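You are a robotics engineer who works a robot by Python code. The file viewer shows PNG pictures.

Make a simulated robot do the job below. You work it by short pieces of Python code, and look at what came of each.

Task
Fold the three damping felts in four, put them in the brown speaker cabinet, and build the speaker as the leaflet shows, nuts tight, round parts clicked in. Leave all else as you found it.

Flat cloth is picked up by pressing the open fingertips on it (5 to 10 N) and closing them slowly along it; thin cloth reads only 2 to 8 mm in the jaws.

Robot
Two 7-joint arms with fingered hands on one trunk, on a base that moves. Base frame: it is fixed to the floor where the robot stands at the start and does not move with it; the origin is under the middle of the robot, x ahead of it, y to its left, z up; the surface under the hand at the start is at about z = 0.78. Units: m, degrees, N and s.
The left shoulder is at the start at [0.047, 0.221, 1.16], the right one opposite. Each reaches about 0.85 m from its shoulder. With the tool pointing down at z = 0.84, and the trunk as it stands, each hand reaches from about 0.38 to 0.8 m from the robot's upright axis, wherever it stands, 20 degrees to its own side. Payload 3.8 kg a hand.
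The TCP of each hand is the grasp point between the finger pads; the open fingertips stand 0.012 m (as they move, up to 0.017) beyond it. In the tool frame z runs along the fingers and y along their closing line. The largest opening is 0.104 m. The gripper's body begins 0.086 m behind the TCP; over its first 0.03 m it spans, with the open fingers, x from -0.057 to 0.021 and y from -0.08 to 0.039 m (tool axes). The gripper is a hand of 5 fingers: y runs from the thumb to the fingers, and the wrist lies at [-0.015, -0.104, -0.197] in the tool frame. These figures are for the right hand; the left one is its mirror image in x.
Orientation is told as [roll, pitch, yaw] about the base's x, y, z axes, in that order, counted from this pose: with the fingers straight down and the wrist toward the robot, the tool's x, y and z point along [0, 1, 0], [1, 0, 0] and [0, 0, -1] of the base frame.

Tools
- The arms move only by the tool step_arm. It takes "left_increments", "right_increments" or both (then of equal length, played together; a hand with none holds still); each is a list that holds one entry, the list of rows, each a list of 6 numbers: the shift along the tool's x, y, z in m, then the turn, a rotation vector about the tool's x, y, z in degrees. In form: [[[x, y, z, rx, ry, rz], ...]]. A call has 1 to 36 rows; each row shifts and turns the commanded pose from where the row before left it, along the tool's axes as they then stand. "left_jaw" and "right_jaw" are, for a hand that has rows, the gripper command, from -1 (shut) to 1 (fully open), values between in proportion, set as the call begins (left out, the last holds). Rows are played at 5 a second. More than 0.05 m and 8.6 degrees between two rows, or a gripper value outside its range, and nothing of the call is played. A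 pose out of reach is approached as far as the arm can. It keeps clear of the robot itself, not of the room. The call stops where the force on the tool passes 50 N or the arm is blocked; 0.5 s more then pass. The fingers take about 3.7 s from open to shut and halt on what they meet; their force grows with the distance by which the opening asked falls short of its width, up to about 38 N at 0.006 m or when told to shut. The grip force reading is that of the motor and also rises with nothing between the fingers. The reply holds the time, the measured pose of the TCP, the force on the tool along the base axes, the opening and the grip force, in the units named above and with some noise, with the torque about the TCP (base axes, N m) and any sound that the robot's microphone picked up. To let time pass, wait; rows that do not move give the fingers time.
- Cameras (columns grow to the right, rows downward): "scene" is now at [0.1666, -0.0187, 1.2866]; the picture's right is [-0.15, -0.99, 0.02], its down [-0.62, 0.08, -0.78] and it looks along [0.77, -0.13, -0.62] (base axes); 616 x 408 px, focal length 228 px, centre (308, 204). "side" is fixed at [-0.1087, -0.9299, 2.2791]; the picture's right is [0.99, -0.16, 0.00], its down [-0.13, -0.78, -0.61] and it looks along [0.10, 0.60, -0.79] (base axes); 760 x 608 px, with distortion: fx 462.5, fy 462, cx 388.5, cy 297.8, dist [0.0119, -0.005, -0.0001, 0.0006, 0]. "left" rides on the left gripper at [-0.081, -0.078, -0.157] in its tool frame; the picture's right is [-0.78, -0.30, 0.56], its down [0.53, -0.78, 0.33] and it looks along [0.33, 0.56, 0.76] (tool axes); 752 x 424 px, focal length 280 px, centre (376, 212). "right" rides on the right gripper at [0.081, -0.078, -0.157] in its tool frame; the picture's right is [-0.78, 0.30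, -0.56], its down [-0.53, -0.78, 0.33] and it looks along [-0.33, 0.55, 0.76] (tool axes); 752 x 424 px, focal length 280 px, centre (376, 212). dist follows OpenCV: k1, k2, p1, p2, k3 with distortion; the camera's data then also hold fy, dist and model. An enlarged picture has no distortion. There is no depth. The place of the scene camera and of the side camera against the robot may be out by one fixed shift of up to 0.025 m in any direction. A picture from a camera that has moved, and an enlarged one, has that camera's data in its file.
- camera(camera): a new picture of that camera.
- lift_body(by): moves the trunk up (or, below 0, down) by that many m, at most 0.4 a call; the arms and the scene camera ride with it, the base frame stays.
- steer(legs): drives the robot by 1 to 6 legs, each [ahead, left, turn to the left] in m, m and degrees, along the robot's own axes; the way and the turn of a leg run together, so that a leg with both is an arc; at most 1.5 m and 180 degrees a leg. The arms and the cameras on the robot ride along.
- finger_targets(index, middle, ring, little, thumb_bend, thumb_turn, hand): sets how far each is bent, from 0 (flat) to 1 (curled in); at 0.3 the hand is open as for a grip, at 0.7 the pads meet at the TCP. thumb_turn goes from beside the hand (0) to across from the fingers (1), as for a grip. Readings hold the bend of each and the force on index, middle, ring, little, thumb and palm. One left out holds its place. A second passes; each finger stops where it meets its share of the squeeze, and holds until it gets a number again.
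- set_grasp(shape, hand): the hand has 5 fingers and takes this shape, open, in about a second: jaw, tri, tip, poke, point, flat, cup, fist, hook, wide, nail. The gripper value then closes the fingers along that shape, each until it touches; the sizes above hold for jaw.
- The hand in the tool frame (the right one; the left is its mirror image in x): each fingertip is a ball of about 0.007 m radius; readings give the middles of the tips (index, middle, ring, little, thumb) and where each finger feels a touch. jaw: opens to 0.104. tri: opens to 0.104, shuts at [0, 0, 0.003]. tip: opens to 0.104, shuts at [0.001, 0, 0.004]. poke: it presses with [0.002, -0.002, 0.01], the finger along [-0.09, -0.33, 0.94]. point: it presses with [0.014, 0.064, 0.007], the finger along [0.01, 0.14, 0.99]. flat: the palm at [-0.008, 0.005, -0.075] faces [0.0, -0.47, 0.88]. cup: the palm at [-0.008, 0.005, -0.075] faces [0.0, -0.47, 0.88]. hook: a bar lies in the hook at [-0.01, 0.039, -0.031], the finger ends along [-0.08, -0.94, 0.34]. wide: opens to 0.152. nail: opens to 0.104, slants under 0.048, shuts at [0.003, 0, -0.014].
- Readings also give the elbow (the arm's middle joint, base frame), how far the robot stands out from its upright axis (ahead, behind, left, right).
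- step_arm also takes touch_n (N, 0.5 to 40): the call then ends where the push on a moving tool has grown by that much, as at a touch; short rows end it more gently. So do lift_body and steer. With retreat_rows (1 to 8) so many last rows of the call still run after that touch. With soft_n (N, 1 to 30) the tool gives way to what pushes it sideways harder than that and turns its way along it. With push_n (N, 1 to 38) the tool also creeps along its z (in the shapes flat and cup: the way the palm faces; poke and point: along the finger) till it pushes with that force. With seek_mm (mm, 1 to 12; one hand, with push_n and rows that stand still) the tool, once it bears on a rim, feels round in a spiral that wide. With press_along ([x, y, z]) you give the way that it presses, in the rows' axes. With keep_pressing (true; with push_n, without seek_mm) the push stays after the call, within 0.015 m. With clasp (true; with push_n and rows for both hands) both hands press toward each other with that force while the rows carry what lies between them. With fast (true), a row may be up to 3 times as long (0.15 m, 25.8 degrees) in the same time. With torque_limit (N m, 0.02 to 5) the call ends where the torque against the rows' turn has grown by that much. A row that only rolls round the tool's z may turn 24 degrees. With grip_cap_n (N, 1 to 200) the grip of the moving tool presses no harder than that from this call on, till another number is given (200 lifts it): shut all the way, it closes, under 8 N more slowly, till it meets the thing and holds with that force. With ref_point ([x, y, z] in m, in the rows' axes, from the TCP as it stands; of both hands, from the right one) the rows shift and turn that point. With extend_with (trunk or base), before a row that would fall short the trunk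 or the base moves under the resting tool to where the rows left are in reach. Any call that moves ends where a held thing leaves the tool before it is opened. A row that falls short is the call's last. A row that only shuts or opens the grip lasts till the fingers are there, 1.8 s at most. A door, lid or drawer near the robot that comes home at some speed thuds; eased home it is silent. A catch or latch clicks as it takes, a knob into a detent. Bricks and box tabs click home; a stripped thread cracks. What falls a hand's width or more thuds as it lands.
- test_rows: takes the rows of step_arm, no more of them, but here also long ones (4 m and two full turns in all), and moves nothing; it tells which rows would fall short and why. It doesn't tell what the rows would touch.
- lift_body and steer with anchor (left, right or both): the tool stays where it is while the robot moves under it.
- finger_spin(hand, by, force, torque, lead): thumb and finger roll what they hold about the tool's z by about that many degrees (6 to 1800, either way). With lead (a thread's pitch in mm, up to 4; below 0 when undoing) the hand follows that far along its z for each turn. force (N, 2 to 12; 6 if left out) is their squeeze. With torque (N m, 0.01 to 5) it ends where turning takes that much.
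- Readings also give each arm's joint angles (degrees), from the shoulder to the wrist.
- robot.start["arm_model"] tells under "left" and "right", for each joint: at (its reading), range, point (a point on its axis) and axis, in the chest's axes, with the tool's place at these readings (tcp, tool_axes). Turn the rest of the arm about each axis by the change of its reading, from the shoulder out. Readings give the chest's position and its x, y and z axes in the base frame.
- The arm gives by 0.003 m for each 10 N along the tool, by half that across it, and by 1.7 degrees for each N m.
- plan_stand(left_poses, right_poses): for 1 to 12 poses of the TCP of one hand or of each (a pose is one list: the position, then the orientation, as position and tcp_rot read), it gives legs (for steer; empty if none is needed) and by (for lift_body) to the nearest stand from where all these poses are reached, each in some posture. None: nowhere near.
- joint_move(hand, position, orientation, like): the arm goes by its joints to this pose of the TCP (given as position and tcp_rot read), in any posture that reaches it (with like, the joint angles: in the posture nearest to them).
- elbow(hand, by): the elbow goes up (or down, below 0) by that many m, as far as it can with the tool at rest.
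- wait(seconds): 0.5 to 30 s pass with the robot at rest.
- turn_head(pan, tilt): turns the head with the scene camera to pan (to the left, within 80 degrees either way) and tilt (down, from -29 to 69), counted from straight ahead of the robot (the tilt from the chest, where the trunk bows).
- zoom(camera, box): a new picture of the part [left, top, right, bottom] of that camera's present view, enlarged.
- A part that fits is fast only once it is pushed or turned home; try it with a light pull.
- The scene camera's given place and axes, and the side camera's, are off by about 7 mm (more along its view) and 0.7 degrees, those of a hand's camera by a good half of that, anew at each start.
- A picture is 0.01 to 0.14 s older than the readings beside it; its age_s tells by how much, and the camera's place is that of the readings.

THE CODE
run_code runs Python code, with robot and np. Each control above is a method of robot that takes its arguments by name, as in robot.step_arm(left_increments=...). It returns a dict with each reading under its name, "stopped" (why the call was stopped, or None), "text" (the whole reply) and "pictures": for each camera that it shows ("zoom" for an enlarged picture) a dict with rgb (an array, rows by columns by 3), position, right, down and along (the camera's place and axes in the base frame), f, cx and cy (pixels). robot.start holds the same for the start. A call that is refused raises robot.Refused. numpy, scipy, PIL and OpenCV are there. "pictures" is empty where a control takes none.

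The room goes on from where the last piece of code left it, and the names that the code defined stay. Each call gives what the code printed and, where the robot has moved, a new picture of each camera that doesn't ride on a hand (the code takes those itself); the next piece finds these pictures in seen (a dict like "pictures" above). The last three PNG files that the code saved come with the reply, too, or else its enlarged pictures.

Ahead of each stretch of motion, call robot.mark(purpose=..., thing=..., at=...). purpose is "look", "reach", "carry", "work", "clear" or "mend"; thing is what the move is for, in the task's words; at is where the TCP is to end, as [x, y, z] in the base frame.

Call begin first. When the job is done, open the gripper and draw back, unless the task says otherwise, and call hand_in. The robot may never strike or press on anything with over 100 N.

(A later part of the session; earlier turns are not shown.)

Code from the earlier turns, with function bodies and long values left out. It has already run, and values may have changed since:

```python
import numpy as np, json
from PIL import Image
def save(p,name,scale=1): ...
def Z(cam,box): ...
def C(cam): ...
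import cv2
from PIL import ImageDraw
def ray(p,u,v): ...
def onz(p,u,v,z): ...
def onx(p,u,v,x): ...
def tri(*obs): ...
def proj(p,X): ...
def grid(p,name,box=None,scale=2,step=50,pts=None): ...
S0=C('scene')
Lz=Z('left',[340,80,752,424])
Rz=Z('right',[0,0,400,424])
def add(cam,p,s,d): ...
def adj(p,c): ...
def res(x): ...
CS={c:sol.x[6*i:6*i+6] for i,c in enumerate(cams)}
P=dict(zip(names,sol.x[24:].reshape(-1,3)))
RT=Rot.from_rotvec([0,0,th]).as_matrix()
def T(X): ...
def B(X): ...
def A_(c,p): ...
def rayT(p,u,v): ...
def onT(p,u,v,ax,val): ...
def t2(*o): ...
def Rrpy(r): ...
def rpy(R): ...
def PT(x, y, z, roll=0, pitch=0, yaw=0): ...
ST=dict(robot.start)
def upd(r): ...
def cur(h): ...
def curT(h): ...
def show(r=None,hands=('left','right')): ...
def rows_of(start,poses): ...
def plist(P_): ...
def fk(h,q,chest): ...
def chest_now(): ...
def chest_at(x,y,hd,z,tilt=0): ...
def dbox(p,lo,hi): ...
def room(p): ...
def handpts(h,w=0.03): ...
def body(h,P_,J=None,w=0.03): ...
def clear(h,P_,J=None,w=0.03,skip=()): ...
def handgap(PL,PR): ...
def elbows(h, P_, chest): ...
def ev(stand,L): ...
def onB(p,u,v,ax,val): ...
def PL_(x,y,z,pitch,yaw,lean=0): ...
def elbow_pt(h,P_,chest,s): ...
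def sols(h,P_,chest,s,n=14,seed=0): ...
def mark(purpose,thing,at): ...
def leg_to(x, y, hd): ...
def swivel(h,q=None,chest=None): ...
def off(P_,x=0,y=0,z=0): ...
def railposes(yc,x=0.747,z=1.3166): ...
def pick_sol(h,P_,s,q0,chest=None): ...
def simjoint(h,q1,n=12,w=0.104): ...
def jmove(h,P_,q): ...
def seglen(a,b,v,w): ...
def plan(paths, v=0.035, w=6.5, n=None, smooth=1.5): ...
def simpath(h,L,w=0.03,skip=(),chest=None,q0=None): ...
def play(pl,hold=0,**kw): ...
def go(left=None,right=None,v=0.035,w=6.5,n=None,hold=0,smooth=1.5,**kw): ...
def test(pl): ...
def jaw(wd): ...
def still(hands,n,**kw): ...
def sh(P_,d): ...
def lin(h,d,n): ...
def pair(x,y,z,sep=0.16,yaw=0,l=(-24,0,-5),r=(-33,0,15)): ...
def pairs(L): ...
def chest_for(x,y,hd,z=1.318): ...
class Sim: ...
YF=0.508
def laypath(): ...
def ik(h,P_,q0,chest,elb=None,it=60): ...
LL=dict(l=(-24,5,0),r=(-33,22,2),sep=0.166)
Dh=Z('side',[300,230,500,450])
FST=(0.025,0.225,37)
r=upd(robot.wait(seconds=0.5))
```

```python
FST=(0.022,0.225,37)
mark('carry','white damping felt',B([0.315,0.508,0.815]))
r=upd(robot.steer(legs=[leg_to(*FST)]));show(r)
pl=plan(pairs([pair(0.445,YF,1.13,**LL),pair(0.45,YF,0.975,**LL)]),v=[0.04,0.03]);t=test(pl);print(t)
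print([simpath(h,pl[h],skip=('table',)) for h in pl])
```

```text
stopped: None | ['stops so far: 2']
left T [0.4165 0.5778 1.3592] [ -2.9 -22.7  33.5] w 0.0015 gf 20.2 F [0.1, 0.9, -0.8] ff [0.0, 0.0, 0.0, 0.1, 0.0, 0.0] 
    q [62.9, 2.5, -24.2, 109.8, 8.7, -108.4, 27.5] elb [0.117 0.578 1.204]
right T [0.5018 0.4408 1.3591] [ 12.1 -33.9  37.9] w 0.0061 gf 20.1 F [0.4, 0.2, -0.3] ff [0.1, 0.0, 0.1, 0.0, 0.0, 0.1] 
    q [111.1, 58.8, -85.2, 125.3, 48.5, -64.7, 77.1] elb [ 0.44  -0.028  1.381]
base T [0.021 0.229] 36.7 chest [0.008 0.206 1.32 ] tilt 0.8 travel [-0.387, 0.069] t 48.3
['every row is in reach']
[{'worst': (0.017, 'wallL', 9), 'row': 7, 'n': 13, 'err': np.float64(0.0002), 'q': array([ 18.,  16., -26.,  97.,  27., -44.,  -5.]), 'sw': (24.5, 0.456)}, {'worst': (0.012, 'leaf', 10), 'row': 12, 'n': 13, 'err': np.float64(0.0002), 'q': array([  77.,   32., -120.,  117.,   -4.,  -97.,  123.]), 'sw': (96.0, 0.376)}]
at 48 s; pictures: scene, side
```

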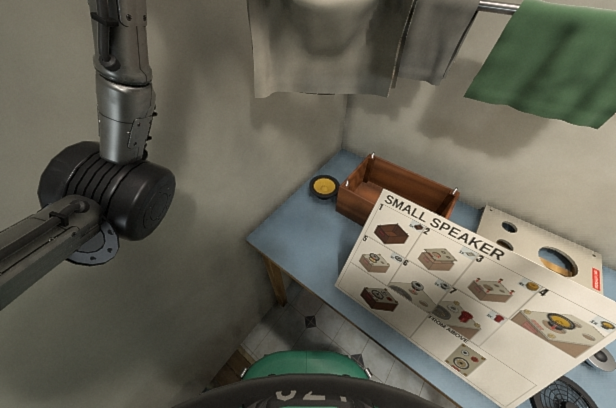

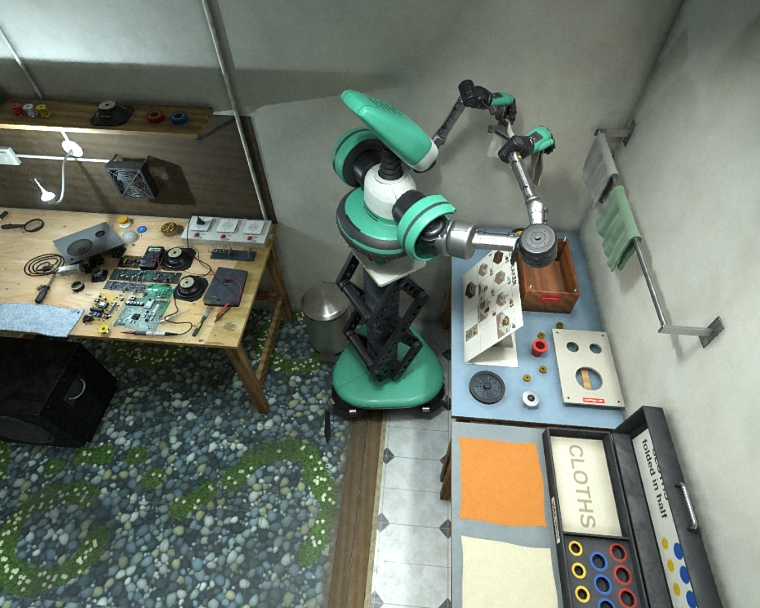

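```python
def camR(p): return np.array([p['right'],p['down'],p['along']]).T
CC={c:(camR(p).T@CS[c][:3],camR(p).T@CS[c][3:]) for c,p in(('L',Lz),('R',Rz),('S',S0))}
def cor(c,p):
    if c=='D': return adj(p,CS['D'])
    R=camR(p);return adj(p,np.r_[R@CC[c][0],R@CC[c][1]])
KN=[P[k] for k in P if k.startswith(('nut','leaf','table','stud','h_','port','tweeter','grille'))]
pl=plan(pairs([pair(0.445,YF,1.13,**LL),pair(0.452,YF,0.975,**LL)]),v=[0.04,0.03])
r=play(pl);show(r)
grid(cor('S',Z('scene',[200,130,480,350])),'a.png',scale=2,step=0,pts=KN);grid(cor('L',C('left')),'l.png',scale=1.6,step=0,pts=KN);grid(cor('R',C('right')),'r.png',scale=1.6,step=0,pts=KN)
```

```text
stopped: None | ["left joints allow a turn about the tool's z of: [180.0, -60.0]", "right joints allow a turn about the tool's z of: [40.0, -100.0]", 'stops so far: 2']
left T [0.4493 0.591  0.9761] [  0.2 -24.    4.9] w 0.0015 gf 20.1 F [0.7, 0.2, -0.6] ff [0.1, 0.0, 0.0, 0.0, 0.0, 0.1] 
    q [23.2, 23.4, -34.9, 96.1, 27.6, -40.0, 5.0] elb [-0.058  0.571  1.072]
right T [0.4494 0.4247 0.9762] [  2.3 -33.1  21.5] w 0.0061 gf 20.0 F [0.1, 0.1, -0.2] ff [0.0, 0.1, 0.1, 0.0, 0.0, 0.0] 
    q [76.1, 31.8, -119.1, 116.2, -4.3, -97.0, 121.9] elb [0.445 0.105 1.237]
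base T [0.021 0.229] 36.7 chest [0.008 0.206 1.32 ] tilt 0.8 travel [-0.387, 0.069] t 54.2
at 55 s; pictures: scene, side, a.png, l.png, r.png
```

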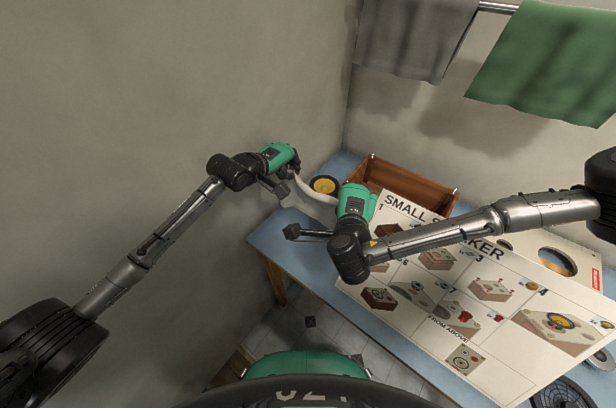

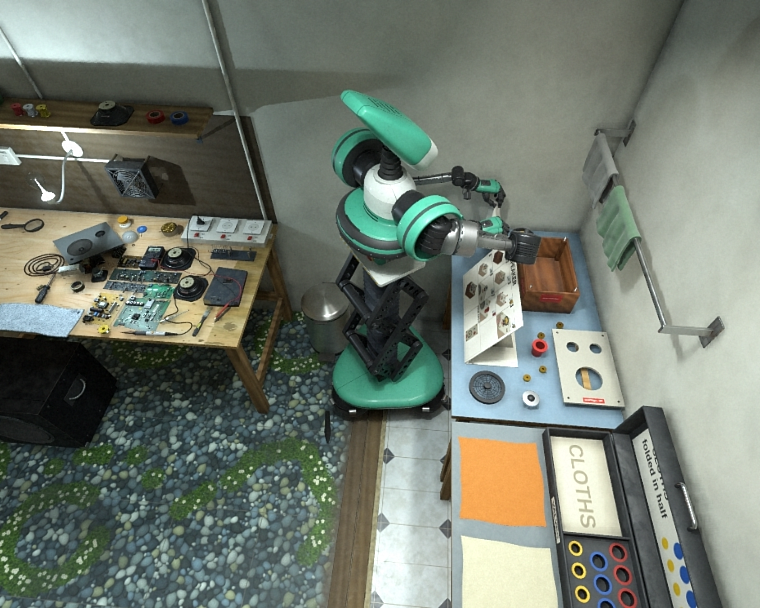

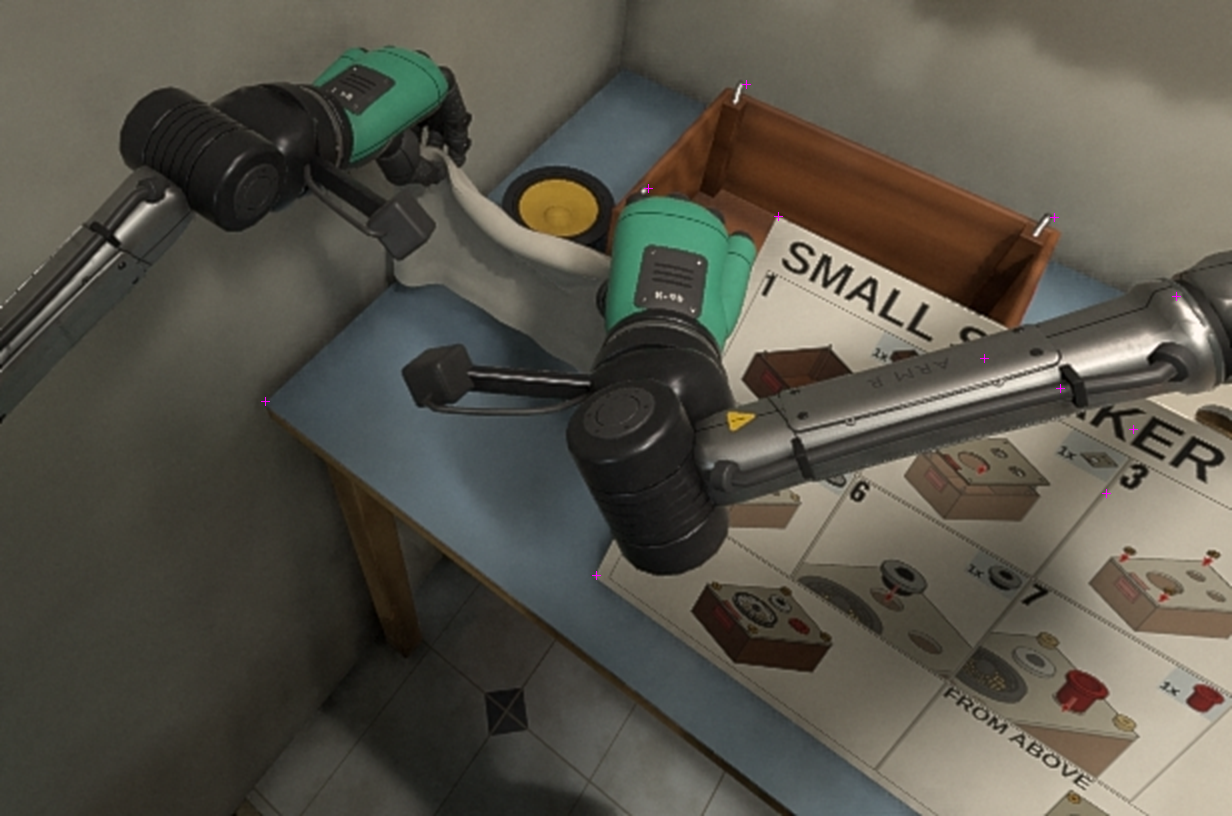

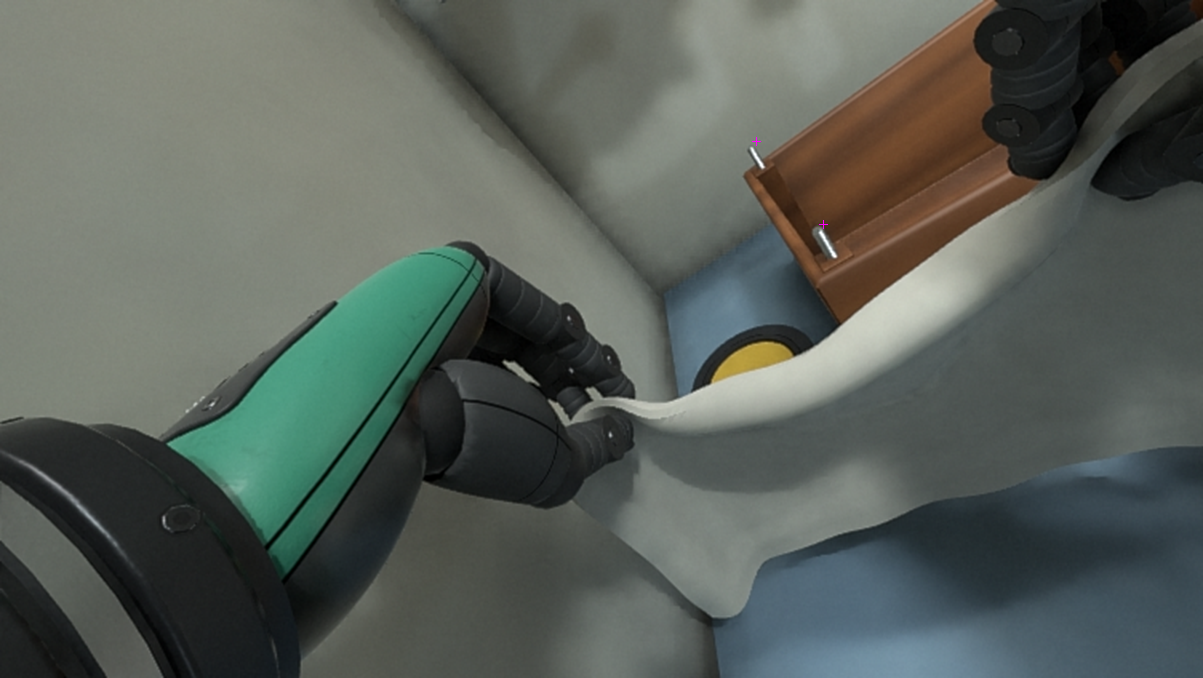

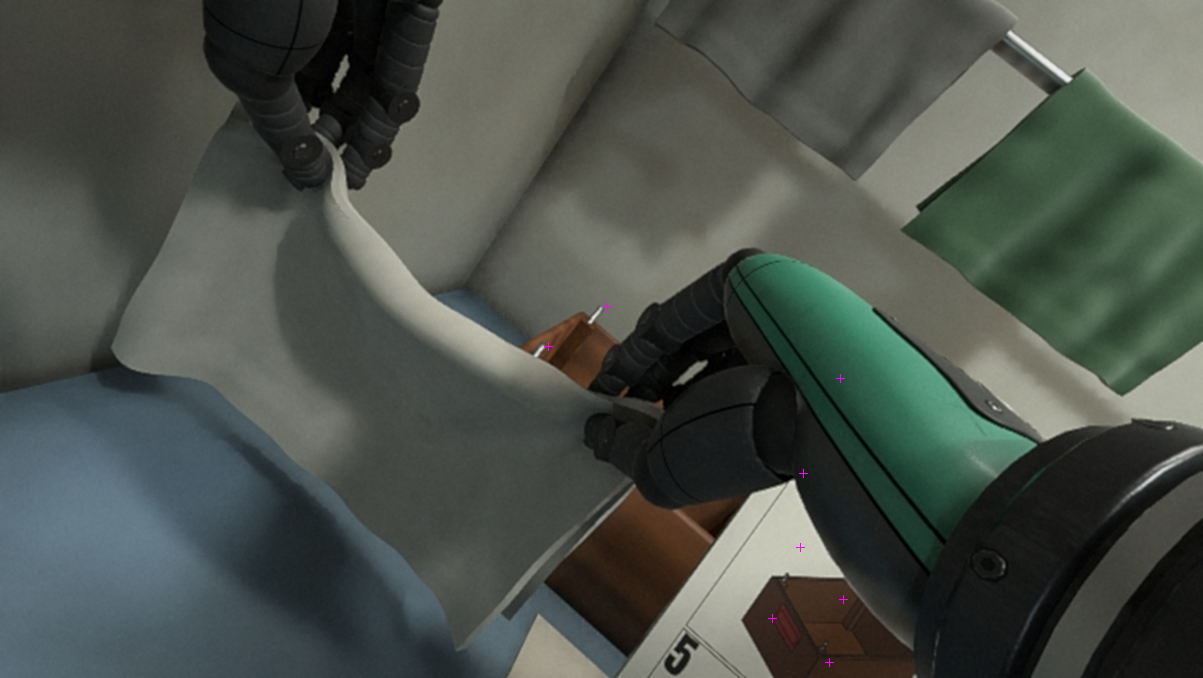

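```python
pl=plan(pairs([pair(0.47,YF,0.952,**LL),pair(0.405,YF,0.90,**LL),pair(0.35,YF,0.848,**LL),pair(0.314,YF,0.814,**LL)]),v=0.016);t=test(pl);print(t)
sm=[simpath(h,pl[h],skip=('table',)) for h in pl];print(sm)
if t==['every row is in reach'] and min(s['worst'][0] for s in sm)>0.005:
    r=play(pl);show(r)
    save(Z('scene',[200,150,400,330]),'a.png',1.6);save(C('left'),'l.png',1.3);save(C('right'),'r.png',1.3)
```

```text
['every row is in reach']
[{'worst': (0.017, 'wallL', 9), 'row': 1, 'n': 17, 'err': np.float64(0.0), 'q': array([  1.,  36., -36.,  93.,  29., -11.,   1.]), 'sw': (50.7, 0.47)}, {'worst': (0.006, 'leaf', 11), 'row': 2, 'n': 17, 'err': np.float64(0.0002), 'q': array([  50.,    8., -126.,   89.,  -14., -105.,  134.]), 'sw': (76.8, 0.484)}]
stopped: None | ["left joints allow a turn about the tool's z of: [10.0, -30.0]", "right joints allow a turn about the tool's z of: [100.0, -130.0]", 'stops so far: 2']
left T [0.3142 0.5908 0.8138] [ -0.2 -24.1   5.1] w 0.0015 gf 20.4 F [0.5, 0.4, -0.2] ff [0.0, 0.1, 0.1, 0.0, 0.1, 0.0] 
    q [2.3, 35.9, -37.3, 92.0, 29.2, -10.8, 2.0] elb [-0.169  0.558  1.071]
right T [0.3144 0.4239 0.8133] [  1.5 -32.8  22.4] w 0.0061 gf 20.1 F [0.1, 0.1, 0.0] ff [0.0, 0.0, 0.1, 0.0, 0.0, 0.1] 
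    q [45.5, 11.5, -120.0, 88.8, -20.0, -102.4, 128.8] elb [0.342 0.151 1.1  ]
base T [0.021 0.229] 36.7 chest [0.008 0.205 1.321] tilt 0.8 travel [-0.387, 0.069] t 60.0
at 60 s; pictures: scene, side, a.png, l.png, r.png
```

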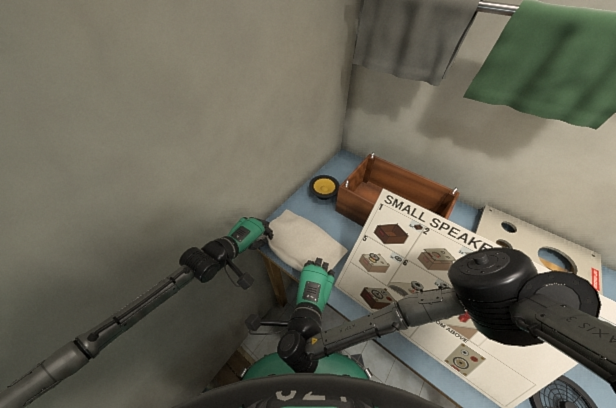

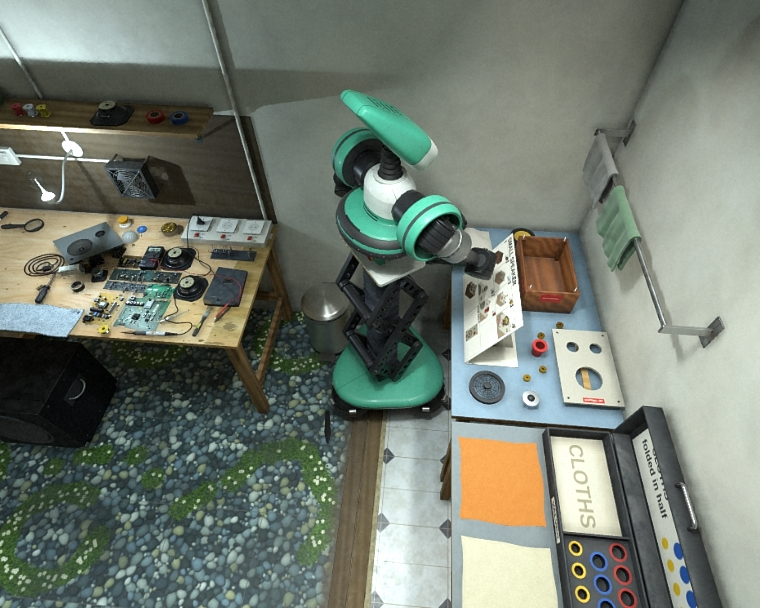

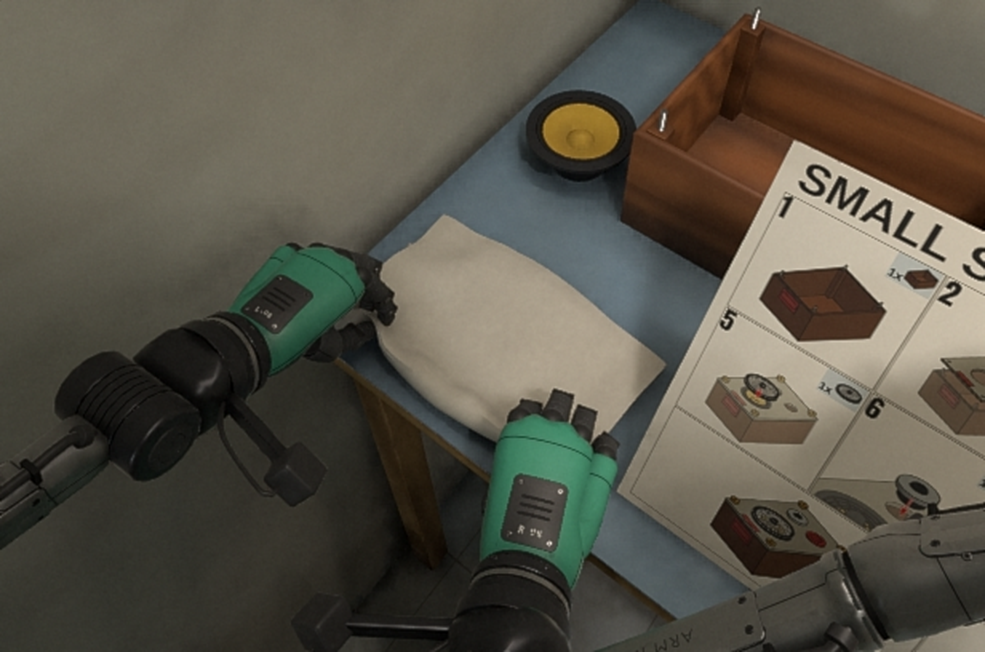

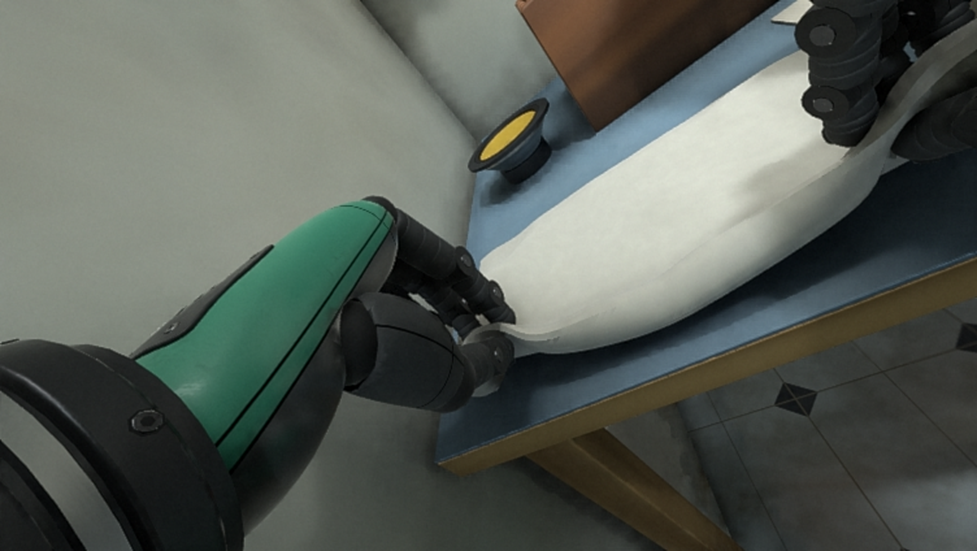

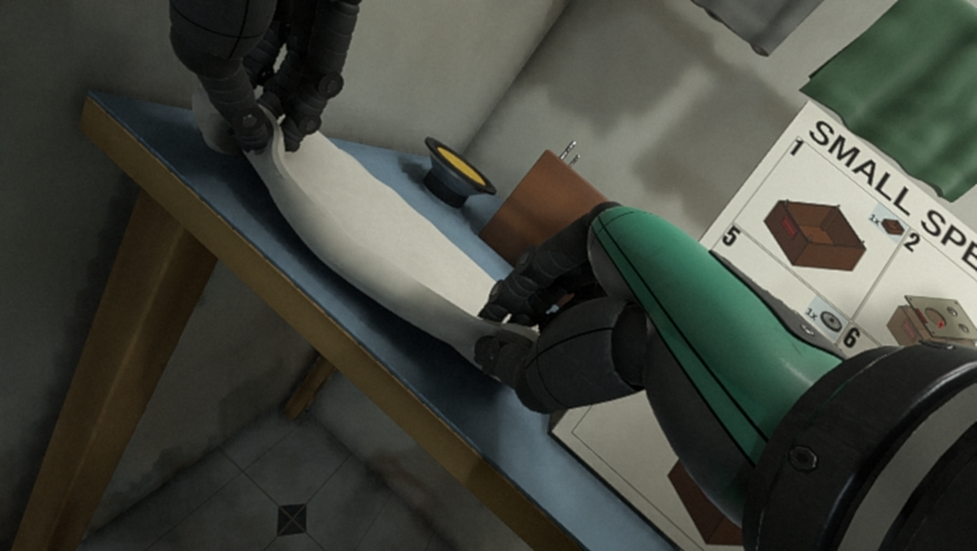

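```python
Sz=cor('S',Z('scene',[200,150,400,330]))
for u,v in[(444,213),(664,366),(540,265)]: print(onT(Sz,u/1.6,v/1.6,2,0.794))
mark('clear','white damping felt',B([0.36,0.505,0.89]))
cl,cr=cur('left'),cur('right')
r=go(left=[off(cl,z=-0.004)],right=[off(cr,z=-0.004)],n=6,left_jaw=jaw(0.045),right_jaw=jaw(0.045))
mark('reach','white damping felt',B([0.375,0.51,0.80]))
pl=plan({'left':[off(cl,z=-0.05),PL_(0.25,0.585,0.865,-24,8),PL_(0.205,0.575,0.86,-24,15)],'right':[off(cr,z=-0.05),PT(0.32,0.45,0.90,0,-18,50),PT(0.365,0.505,0.885,0,0,90)]},v=0.025);t=test(pl);print(t)
sm=[simpath(h,pl[h],w=0.06,skip=('table',)) for h in pl];print(sm,min(handgap(a,b) for a,b in zip(pl['left'],pl['right'])))
if t==['every row is in reach'] and min(s['worst'][0] for s in sm)>0.005:
    r=play(pl,right_jaw=jaw(0.06));show(r)
    Sz=cor('S',Z('scene',[200,150,400,330]));L3=cor('L',C('left'));R3=cor('R',C('right'))
    save(Sz,'a.png',2);save(L3,'l.png',2);save(R3,'r.png',2)
```

```text
[0.4471 0.6301 0.794 ]
[0.4364 0.3818 0.794 ]
[0.4547 0.5228 0.794 ]
['every row is in reach']
[{'worst': (0.018, 'wallL', 9), 'row': 0, 'n': 15, 'err': np.float64(0.0), 'q': array([-32.,  32., -11., 118.,  14., -16.,   7.]), 'sw': (43.8, 0.371)}, {'worst': (0.027, 'leaf', 9), 'row': 0, 'n': 15, 'err': np.float64(0.0001), 'q': array([  95.,   17., -137.,   94.,   36.,  -17.,   72.]), 'sw': (125.3, 0.466)}] 0.023
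stopped: None | ["left joints allow a turn about the tool's z of: [30.0, -30.0]", "right joints allow a turn about the tool's z of: [180.0, -10.0]", 'stops so far: 2']
left T [0.2048 0.5756 0.8595] [  0.3 -23.9  14.7] w 0.0452 gf 0.1 F [0.5, 0.9, -0.3] ff [0.0, 0.0, 0.0, 0.0, 0.0, 0.1] 
    q [-31.3, 32.9, -11.9, 117.3, 13.5, -16.4, 7.9] elb [-0.277  0.472  1.092]
right T [0.3655 0.5048 0.8863] [-0.1 -0.5 90.1] w 0.0589 gf 0.0 F [0.1, 0.0, -0.1] ff [0.0, 0.0, 0.1, 0.1, 0.0, 0.1] 
    q [93.3, 17.8, -134.9, 93.8, 38.0, -17.0, 67.9] elb [0.436 0.176 1.31 ]
base T [0.021 0.229] 36.7 chest [0.007 0.205 1.321] tilt 0.8 travel [-0.387, 0.069] t 66.2
at 66 s; pictures: scene, side, a.png, l.png, r.png
```

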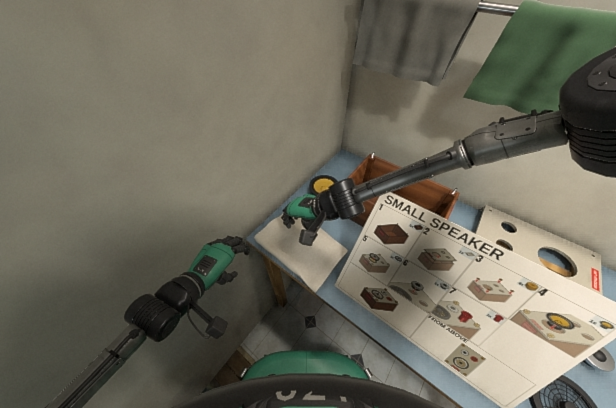

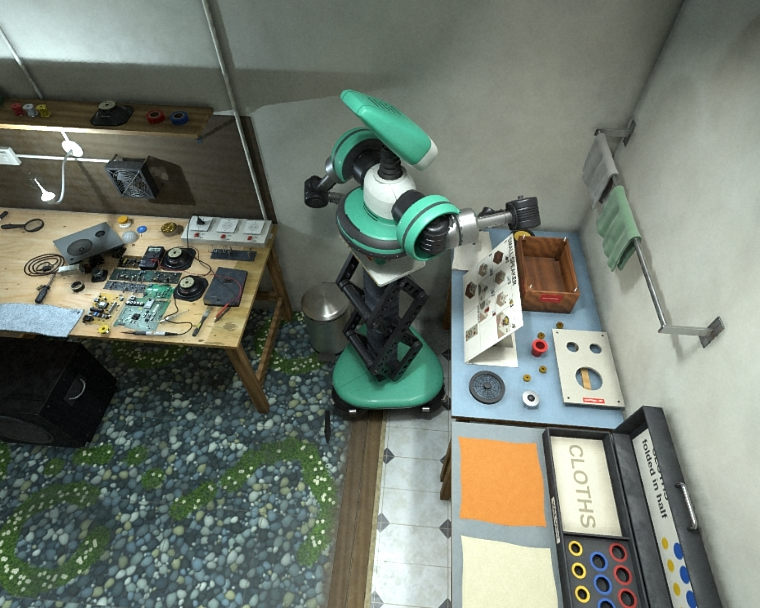

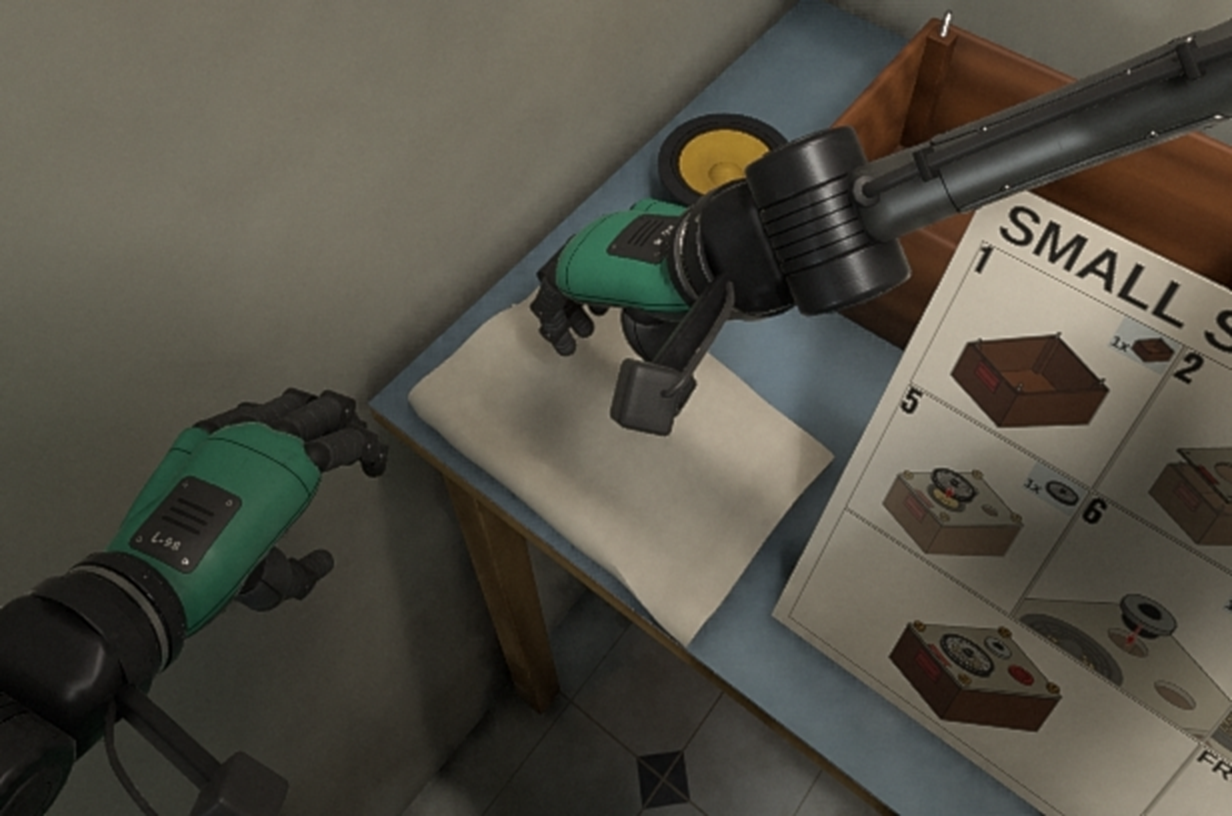

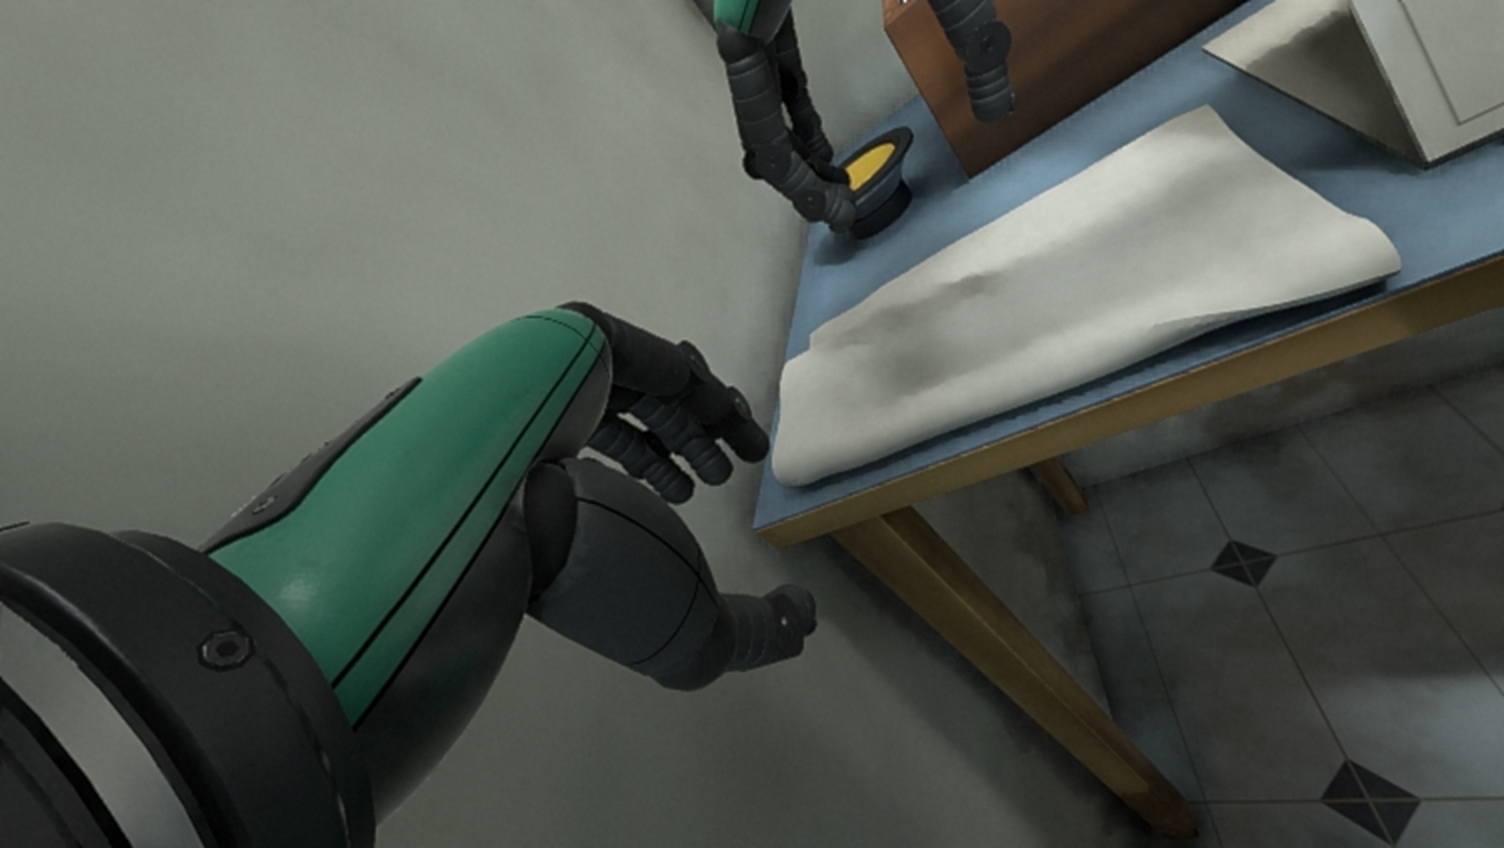

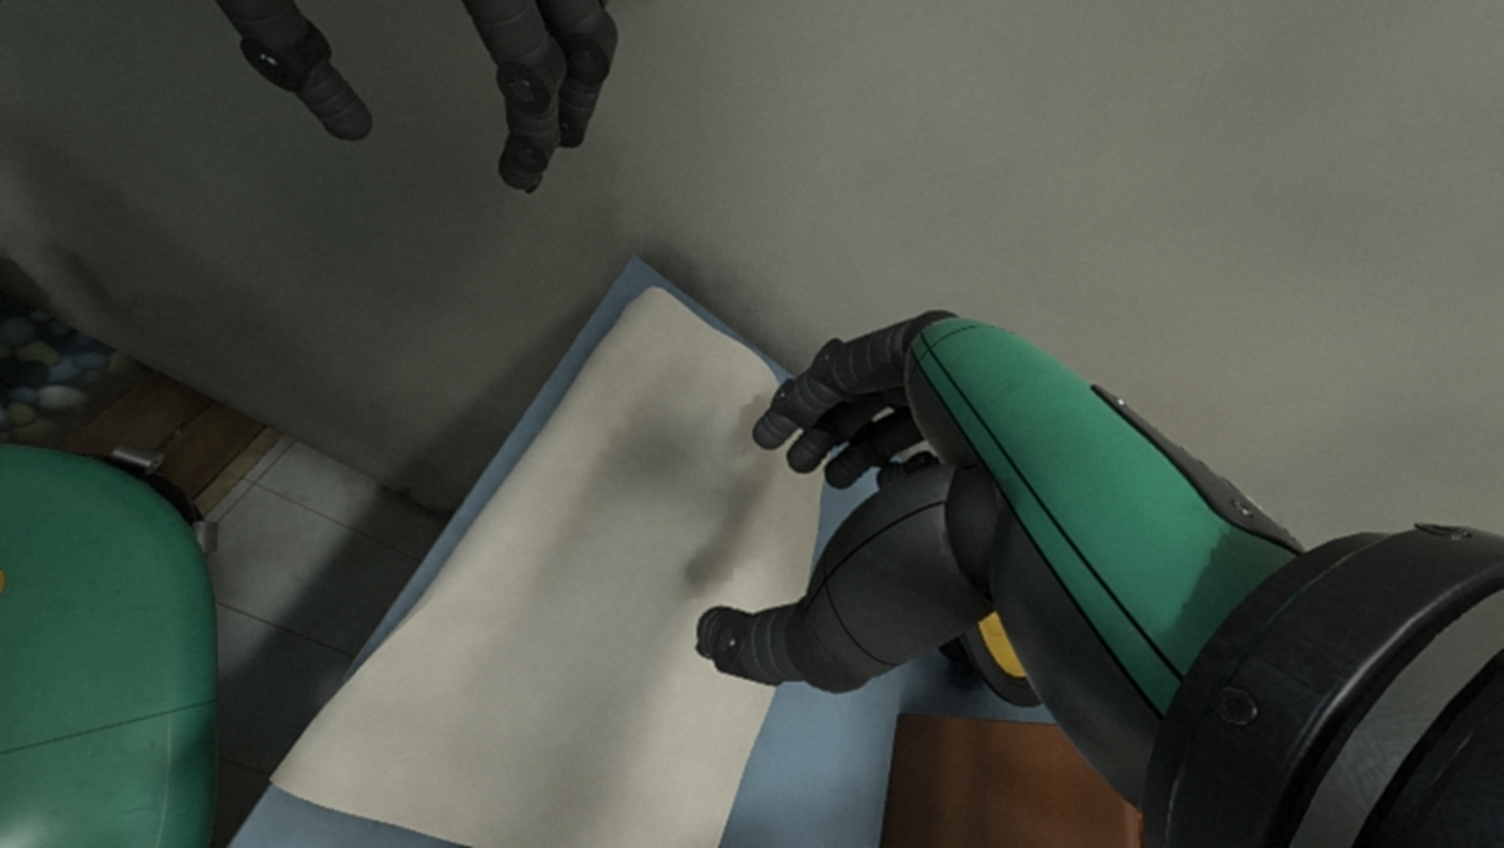

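```python
print('nl',t2((Sz,408,395),(L3,777,478),(R3,655,287)))
print('nr',t2((Sz,688,646),(L3,1400,270),(R3,270,780)))
print('fr',t2((Sz,834,456),(L3,1207,105)))
print('table nl',t2((Sz,369,402),(L3,753,528),(R3,635,255)))
print('fl',onT(L3,812/2,335/2,2,0.796),'hem',onT(R3,780/2,700/2,2,0.796),onT(R3,820/2,510/2,2,0.796))
print('cab bottom nl',t2((L3,969,179),(R3,898,714)))
def topview(p,name,x0,x1,y0,y1,z,res=0.0004,step=0.02):
    # rectified plan view on the plane z (table frame: up = +x, left = +y)
    xs=np.arange(x1,x0,-res);ys=np.arange(y1,y0,-res);X,Y=np.meshgrid(xs,ys,indexing='ij')
    uv=proj(p,np.stack([X,Y,np.full_like(X,z)],-1)@RT.T).astype(np.float32)
    im=Image.fromarray(cv2.remap(np.asarray(p['rgb']).astype(np.uint8),uv[...,0]-0.5,uv[...,1]-0.5,cv2.INTER_CUBIC));d=ImageDraw.Draw(im)
    for x in np.arange(np.ceil(x0/step)*step,x1,step):
        d.text((2,(x1-x)/res-5),f"{x:.2f}",fill=(255,255,0))
        for y in np.arange(np.ceil(y0/step)*step,y1,step):
            u,v=(y1-y)/res,(x1-x)/res;d.ellipse([u-1,v-1,u+1,v+1],fill=(255,0,255))
    for y in np.arange(np.ceil(y0/step)*step,y1,step): d.text(((y1-y)/res-10,2),f"{y:.2f}",fill=(255,255,0))
    if name: im.save(name)
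    return np.array(im)
save(np.hstack([topview(p,None,0.26,0.5,0.35,0.68,0.798,0.0005) for p in(R3,L3)]),'a.png')
```

```text
nl (array([0.3051, 0.6421, 0.7935]), array([0.0046, 0.0031, 0.0071]))
nr (array([0.2839, 0.3876, 0.7894]), array([0.0024, 0.0037, 0.0055]))
fr (array([0.4383, 0.3803, 0.7958]), array([0.0003, 0.0003]))
table nl (array([0.2879, 0.6684, 0.7785]), array([0.004 , 0.0021, 0.0058]))
fl [0.4317 0.624  0.796 ] hem [0.4608 0.4768 0.796 ] [0.4564 0.5828 0.796 ]
cab bottom nl (array([0.5539, 0.4989, 0.7835]), array([0.0018, 0.0018]))
at 66 s; pictures: a.png
```

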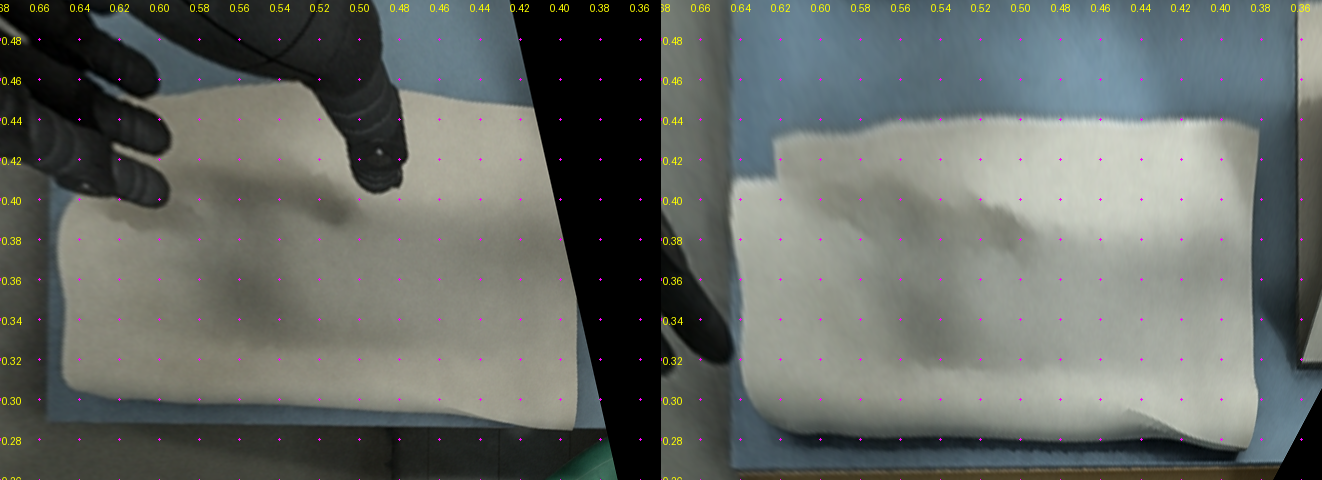

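```python
PP=PT(0.370,0.513,0.811,0,0,87)
pl=plan({'right':[PT(0.370,0.513,0.84,0,0,87),PP]},v=[0.025,0.012]);print(test(pl),simpath('right',pl['right']+[sh(PP,[0,0,-0.015])],w=0.06,skip=('table',)))
r=play(pl);show(r,['right'])
mark('work','white damping felt',B([0.37,0.513,0.80]))
r=still(['right'],5,push_n=7);show(r,['right'])
```

```text
['every row is in reach'] {'worst': (0.022, 'leaf', 18), 'row': 6, 'n': 7, 'err': np.float64(0.0001), 'q': array([  77.,   14., -131.,   77.,   30.,  -16.,   70.]), 'sw': (116.5, 0.521)}
stopped: None | ["right joints allow a turn about the tool's z of: [130.0, -20.0]", 'stops so far: 2']
right T [0.369  0.5123 0.8103] [ 0.1  0.1 87.1] w 0.0589 gf 0.0 F [0.1, 0.0, 0.0] ff [0.0, 0.0, 0.0, 0.1, 0.0, 0.0] 
    q [79.8, 13.9, -132.4, 79.5, 31.7, -15.9, 70.2] elb [0.419 0.19  1.243]
base T [0.021 0.229] 36.7 chest [0.008 0.205 1.32 ] tilt 0.8 travel [-0.387, 0.069] t 67.8
stopped: None | ["right joints allow a turn about the tool's z of: [120.0, -20.0]", 'stops so far: 2']
right T [0.3694 0.5132 0.7992] [ 0.  -0.1 87.1] w 0.0597 gf 0.0 F [0.1, -0.6, 4.0] ff [0.0, 0.0, 0.1, 0.1, 0.1, 0.0] 
    q [77.6, 13.3, -131.7, 77.0, 30.7, -15.2, 69.8] elb [0.416 0.19  1.232]
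base T [0.021 0.229] 36.7 chest [0.007 0.205 1.32 ] tilt 0.8 travel [-0.387, 0.069] t 69.2
at 69 s; pictures: scene, side
```

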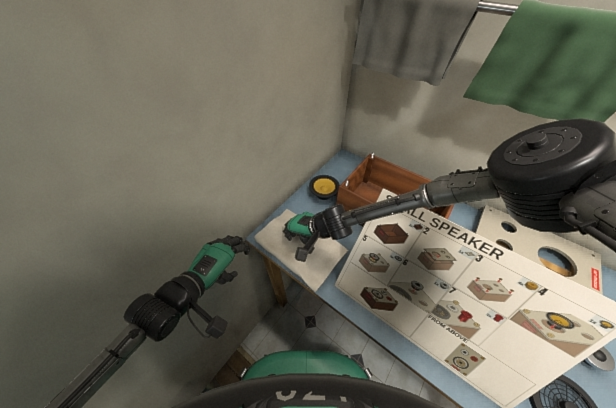

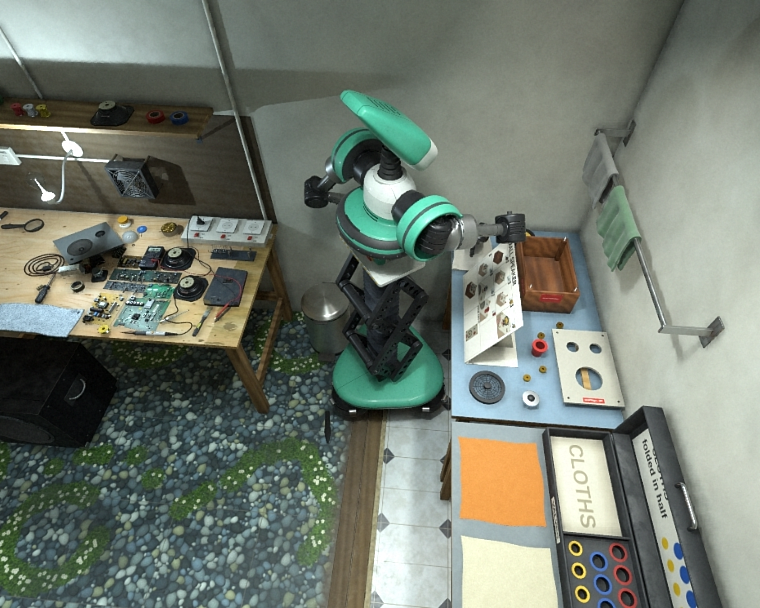

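```python
r=still(['right'],3,push_n=8.5);show(r,['right']);print(ST['right_fingertips'])
r=still(['right'],8,push_n=8.5,right_jaw=-1,grip_cap_n=20);show(r,['right']);print(ST['right_fingertips'])
save(Z('left',[330,0,752,260]),'l.png',1.8);save(C('right'),'r.png',1.5)
```

```text
stopped: None | ["right joints allow a turn about the tool's z of: [120.0, -20.0]", 'stops so far: 2']
right T [0.3694 0.5134 0.798 ] [ 0.  -0.3 87.1] w 0.0585 gf 0.1 F [-0.3, -1.6, 7.7] ff [0.0, 0.0, 0.1, 0.0, 0.0, 0.0] 
    q [77.1, 13.5, -131.4, 76.7, 30.3, -15.2, 69.7] elb [0.415 0.19  1.23 ]
base T [0.021 0.229] 36.7 chest [0.007 0.205 1.32 ] tilt 0.7 travel [-0.387, 0.069] t 70.3
[[0.0062, 0.0364, 0.0039], [-0.0115, 0.0373, 0.0028], [-0.0274, 0.0372, -0.0002], [-0.0425, 0.0403, -0.0112], [0.0003, -0.0378, 0.0032]]
stopped: None | ["right joints allow a turn about the tool's z of: [120.0, -20.0]", 'stops so far: 2']
right T [0.3681 0.5135 0.7989] [ 0.  -0.2 87.3] w 0.003 gf 20.1 F [-1.0, 0.2, 8.2] ff [0.0, 0.0, 0.0, 0.1, 0.0, 0.1] 
    q [77.4, 13.4, -131.6, 76.9, 30.7, -15.2, 69.5] elb [0.416 0.19  1.231]
base T [0.021 0.229] 36.7 chest [0.007 0.205 1.32 ] tilt 0.7 travel [-0.387, 0.069] t 75.0
[[0.0018, 0.0078, 0.0038], [-0.0118, 0.0071, 0.0045], [-0.0275, 0.0007, -0.001], [-0.042, 0.0017, -0.012], [-0.0005, -0.0127, 0.002]]
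at 75 s; pictures: scene, side, l.png, r.png
```

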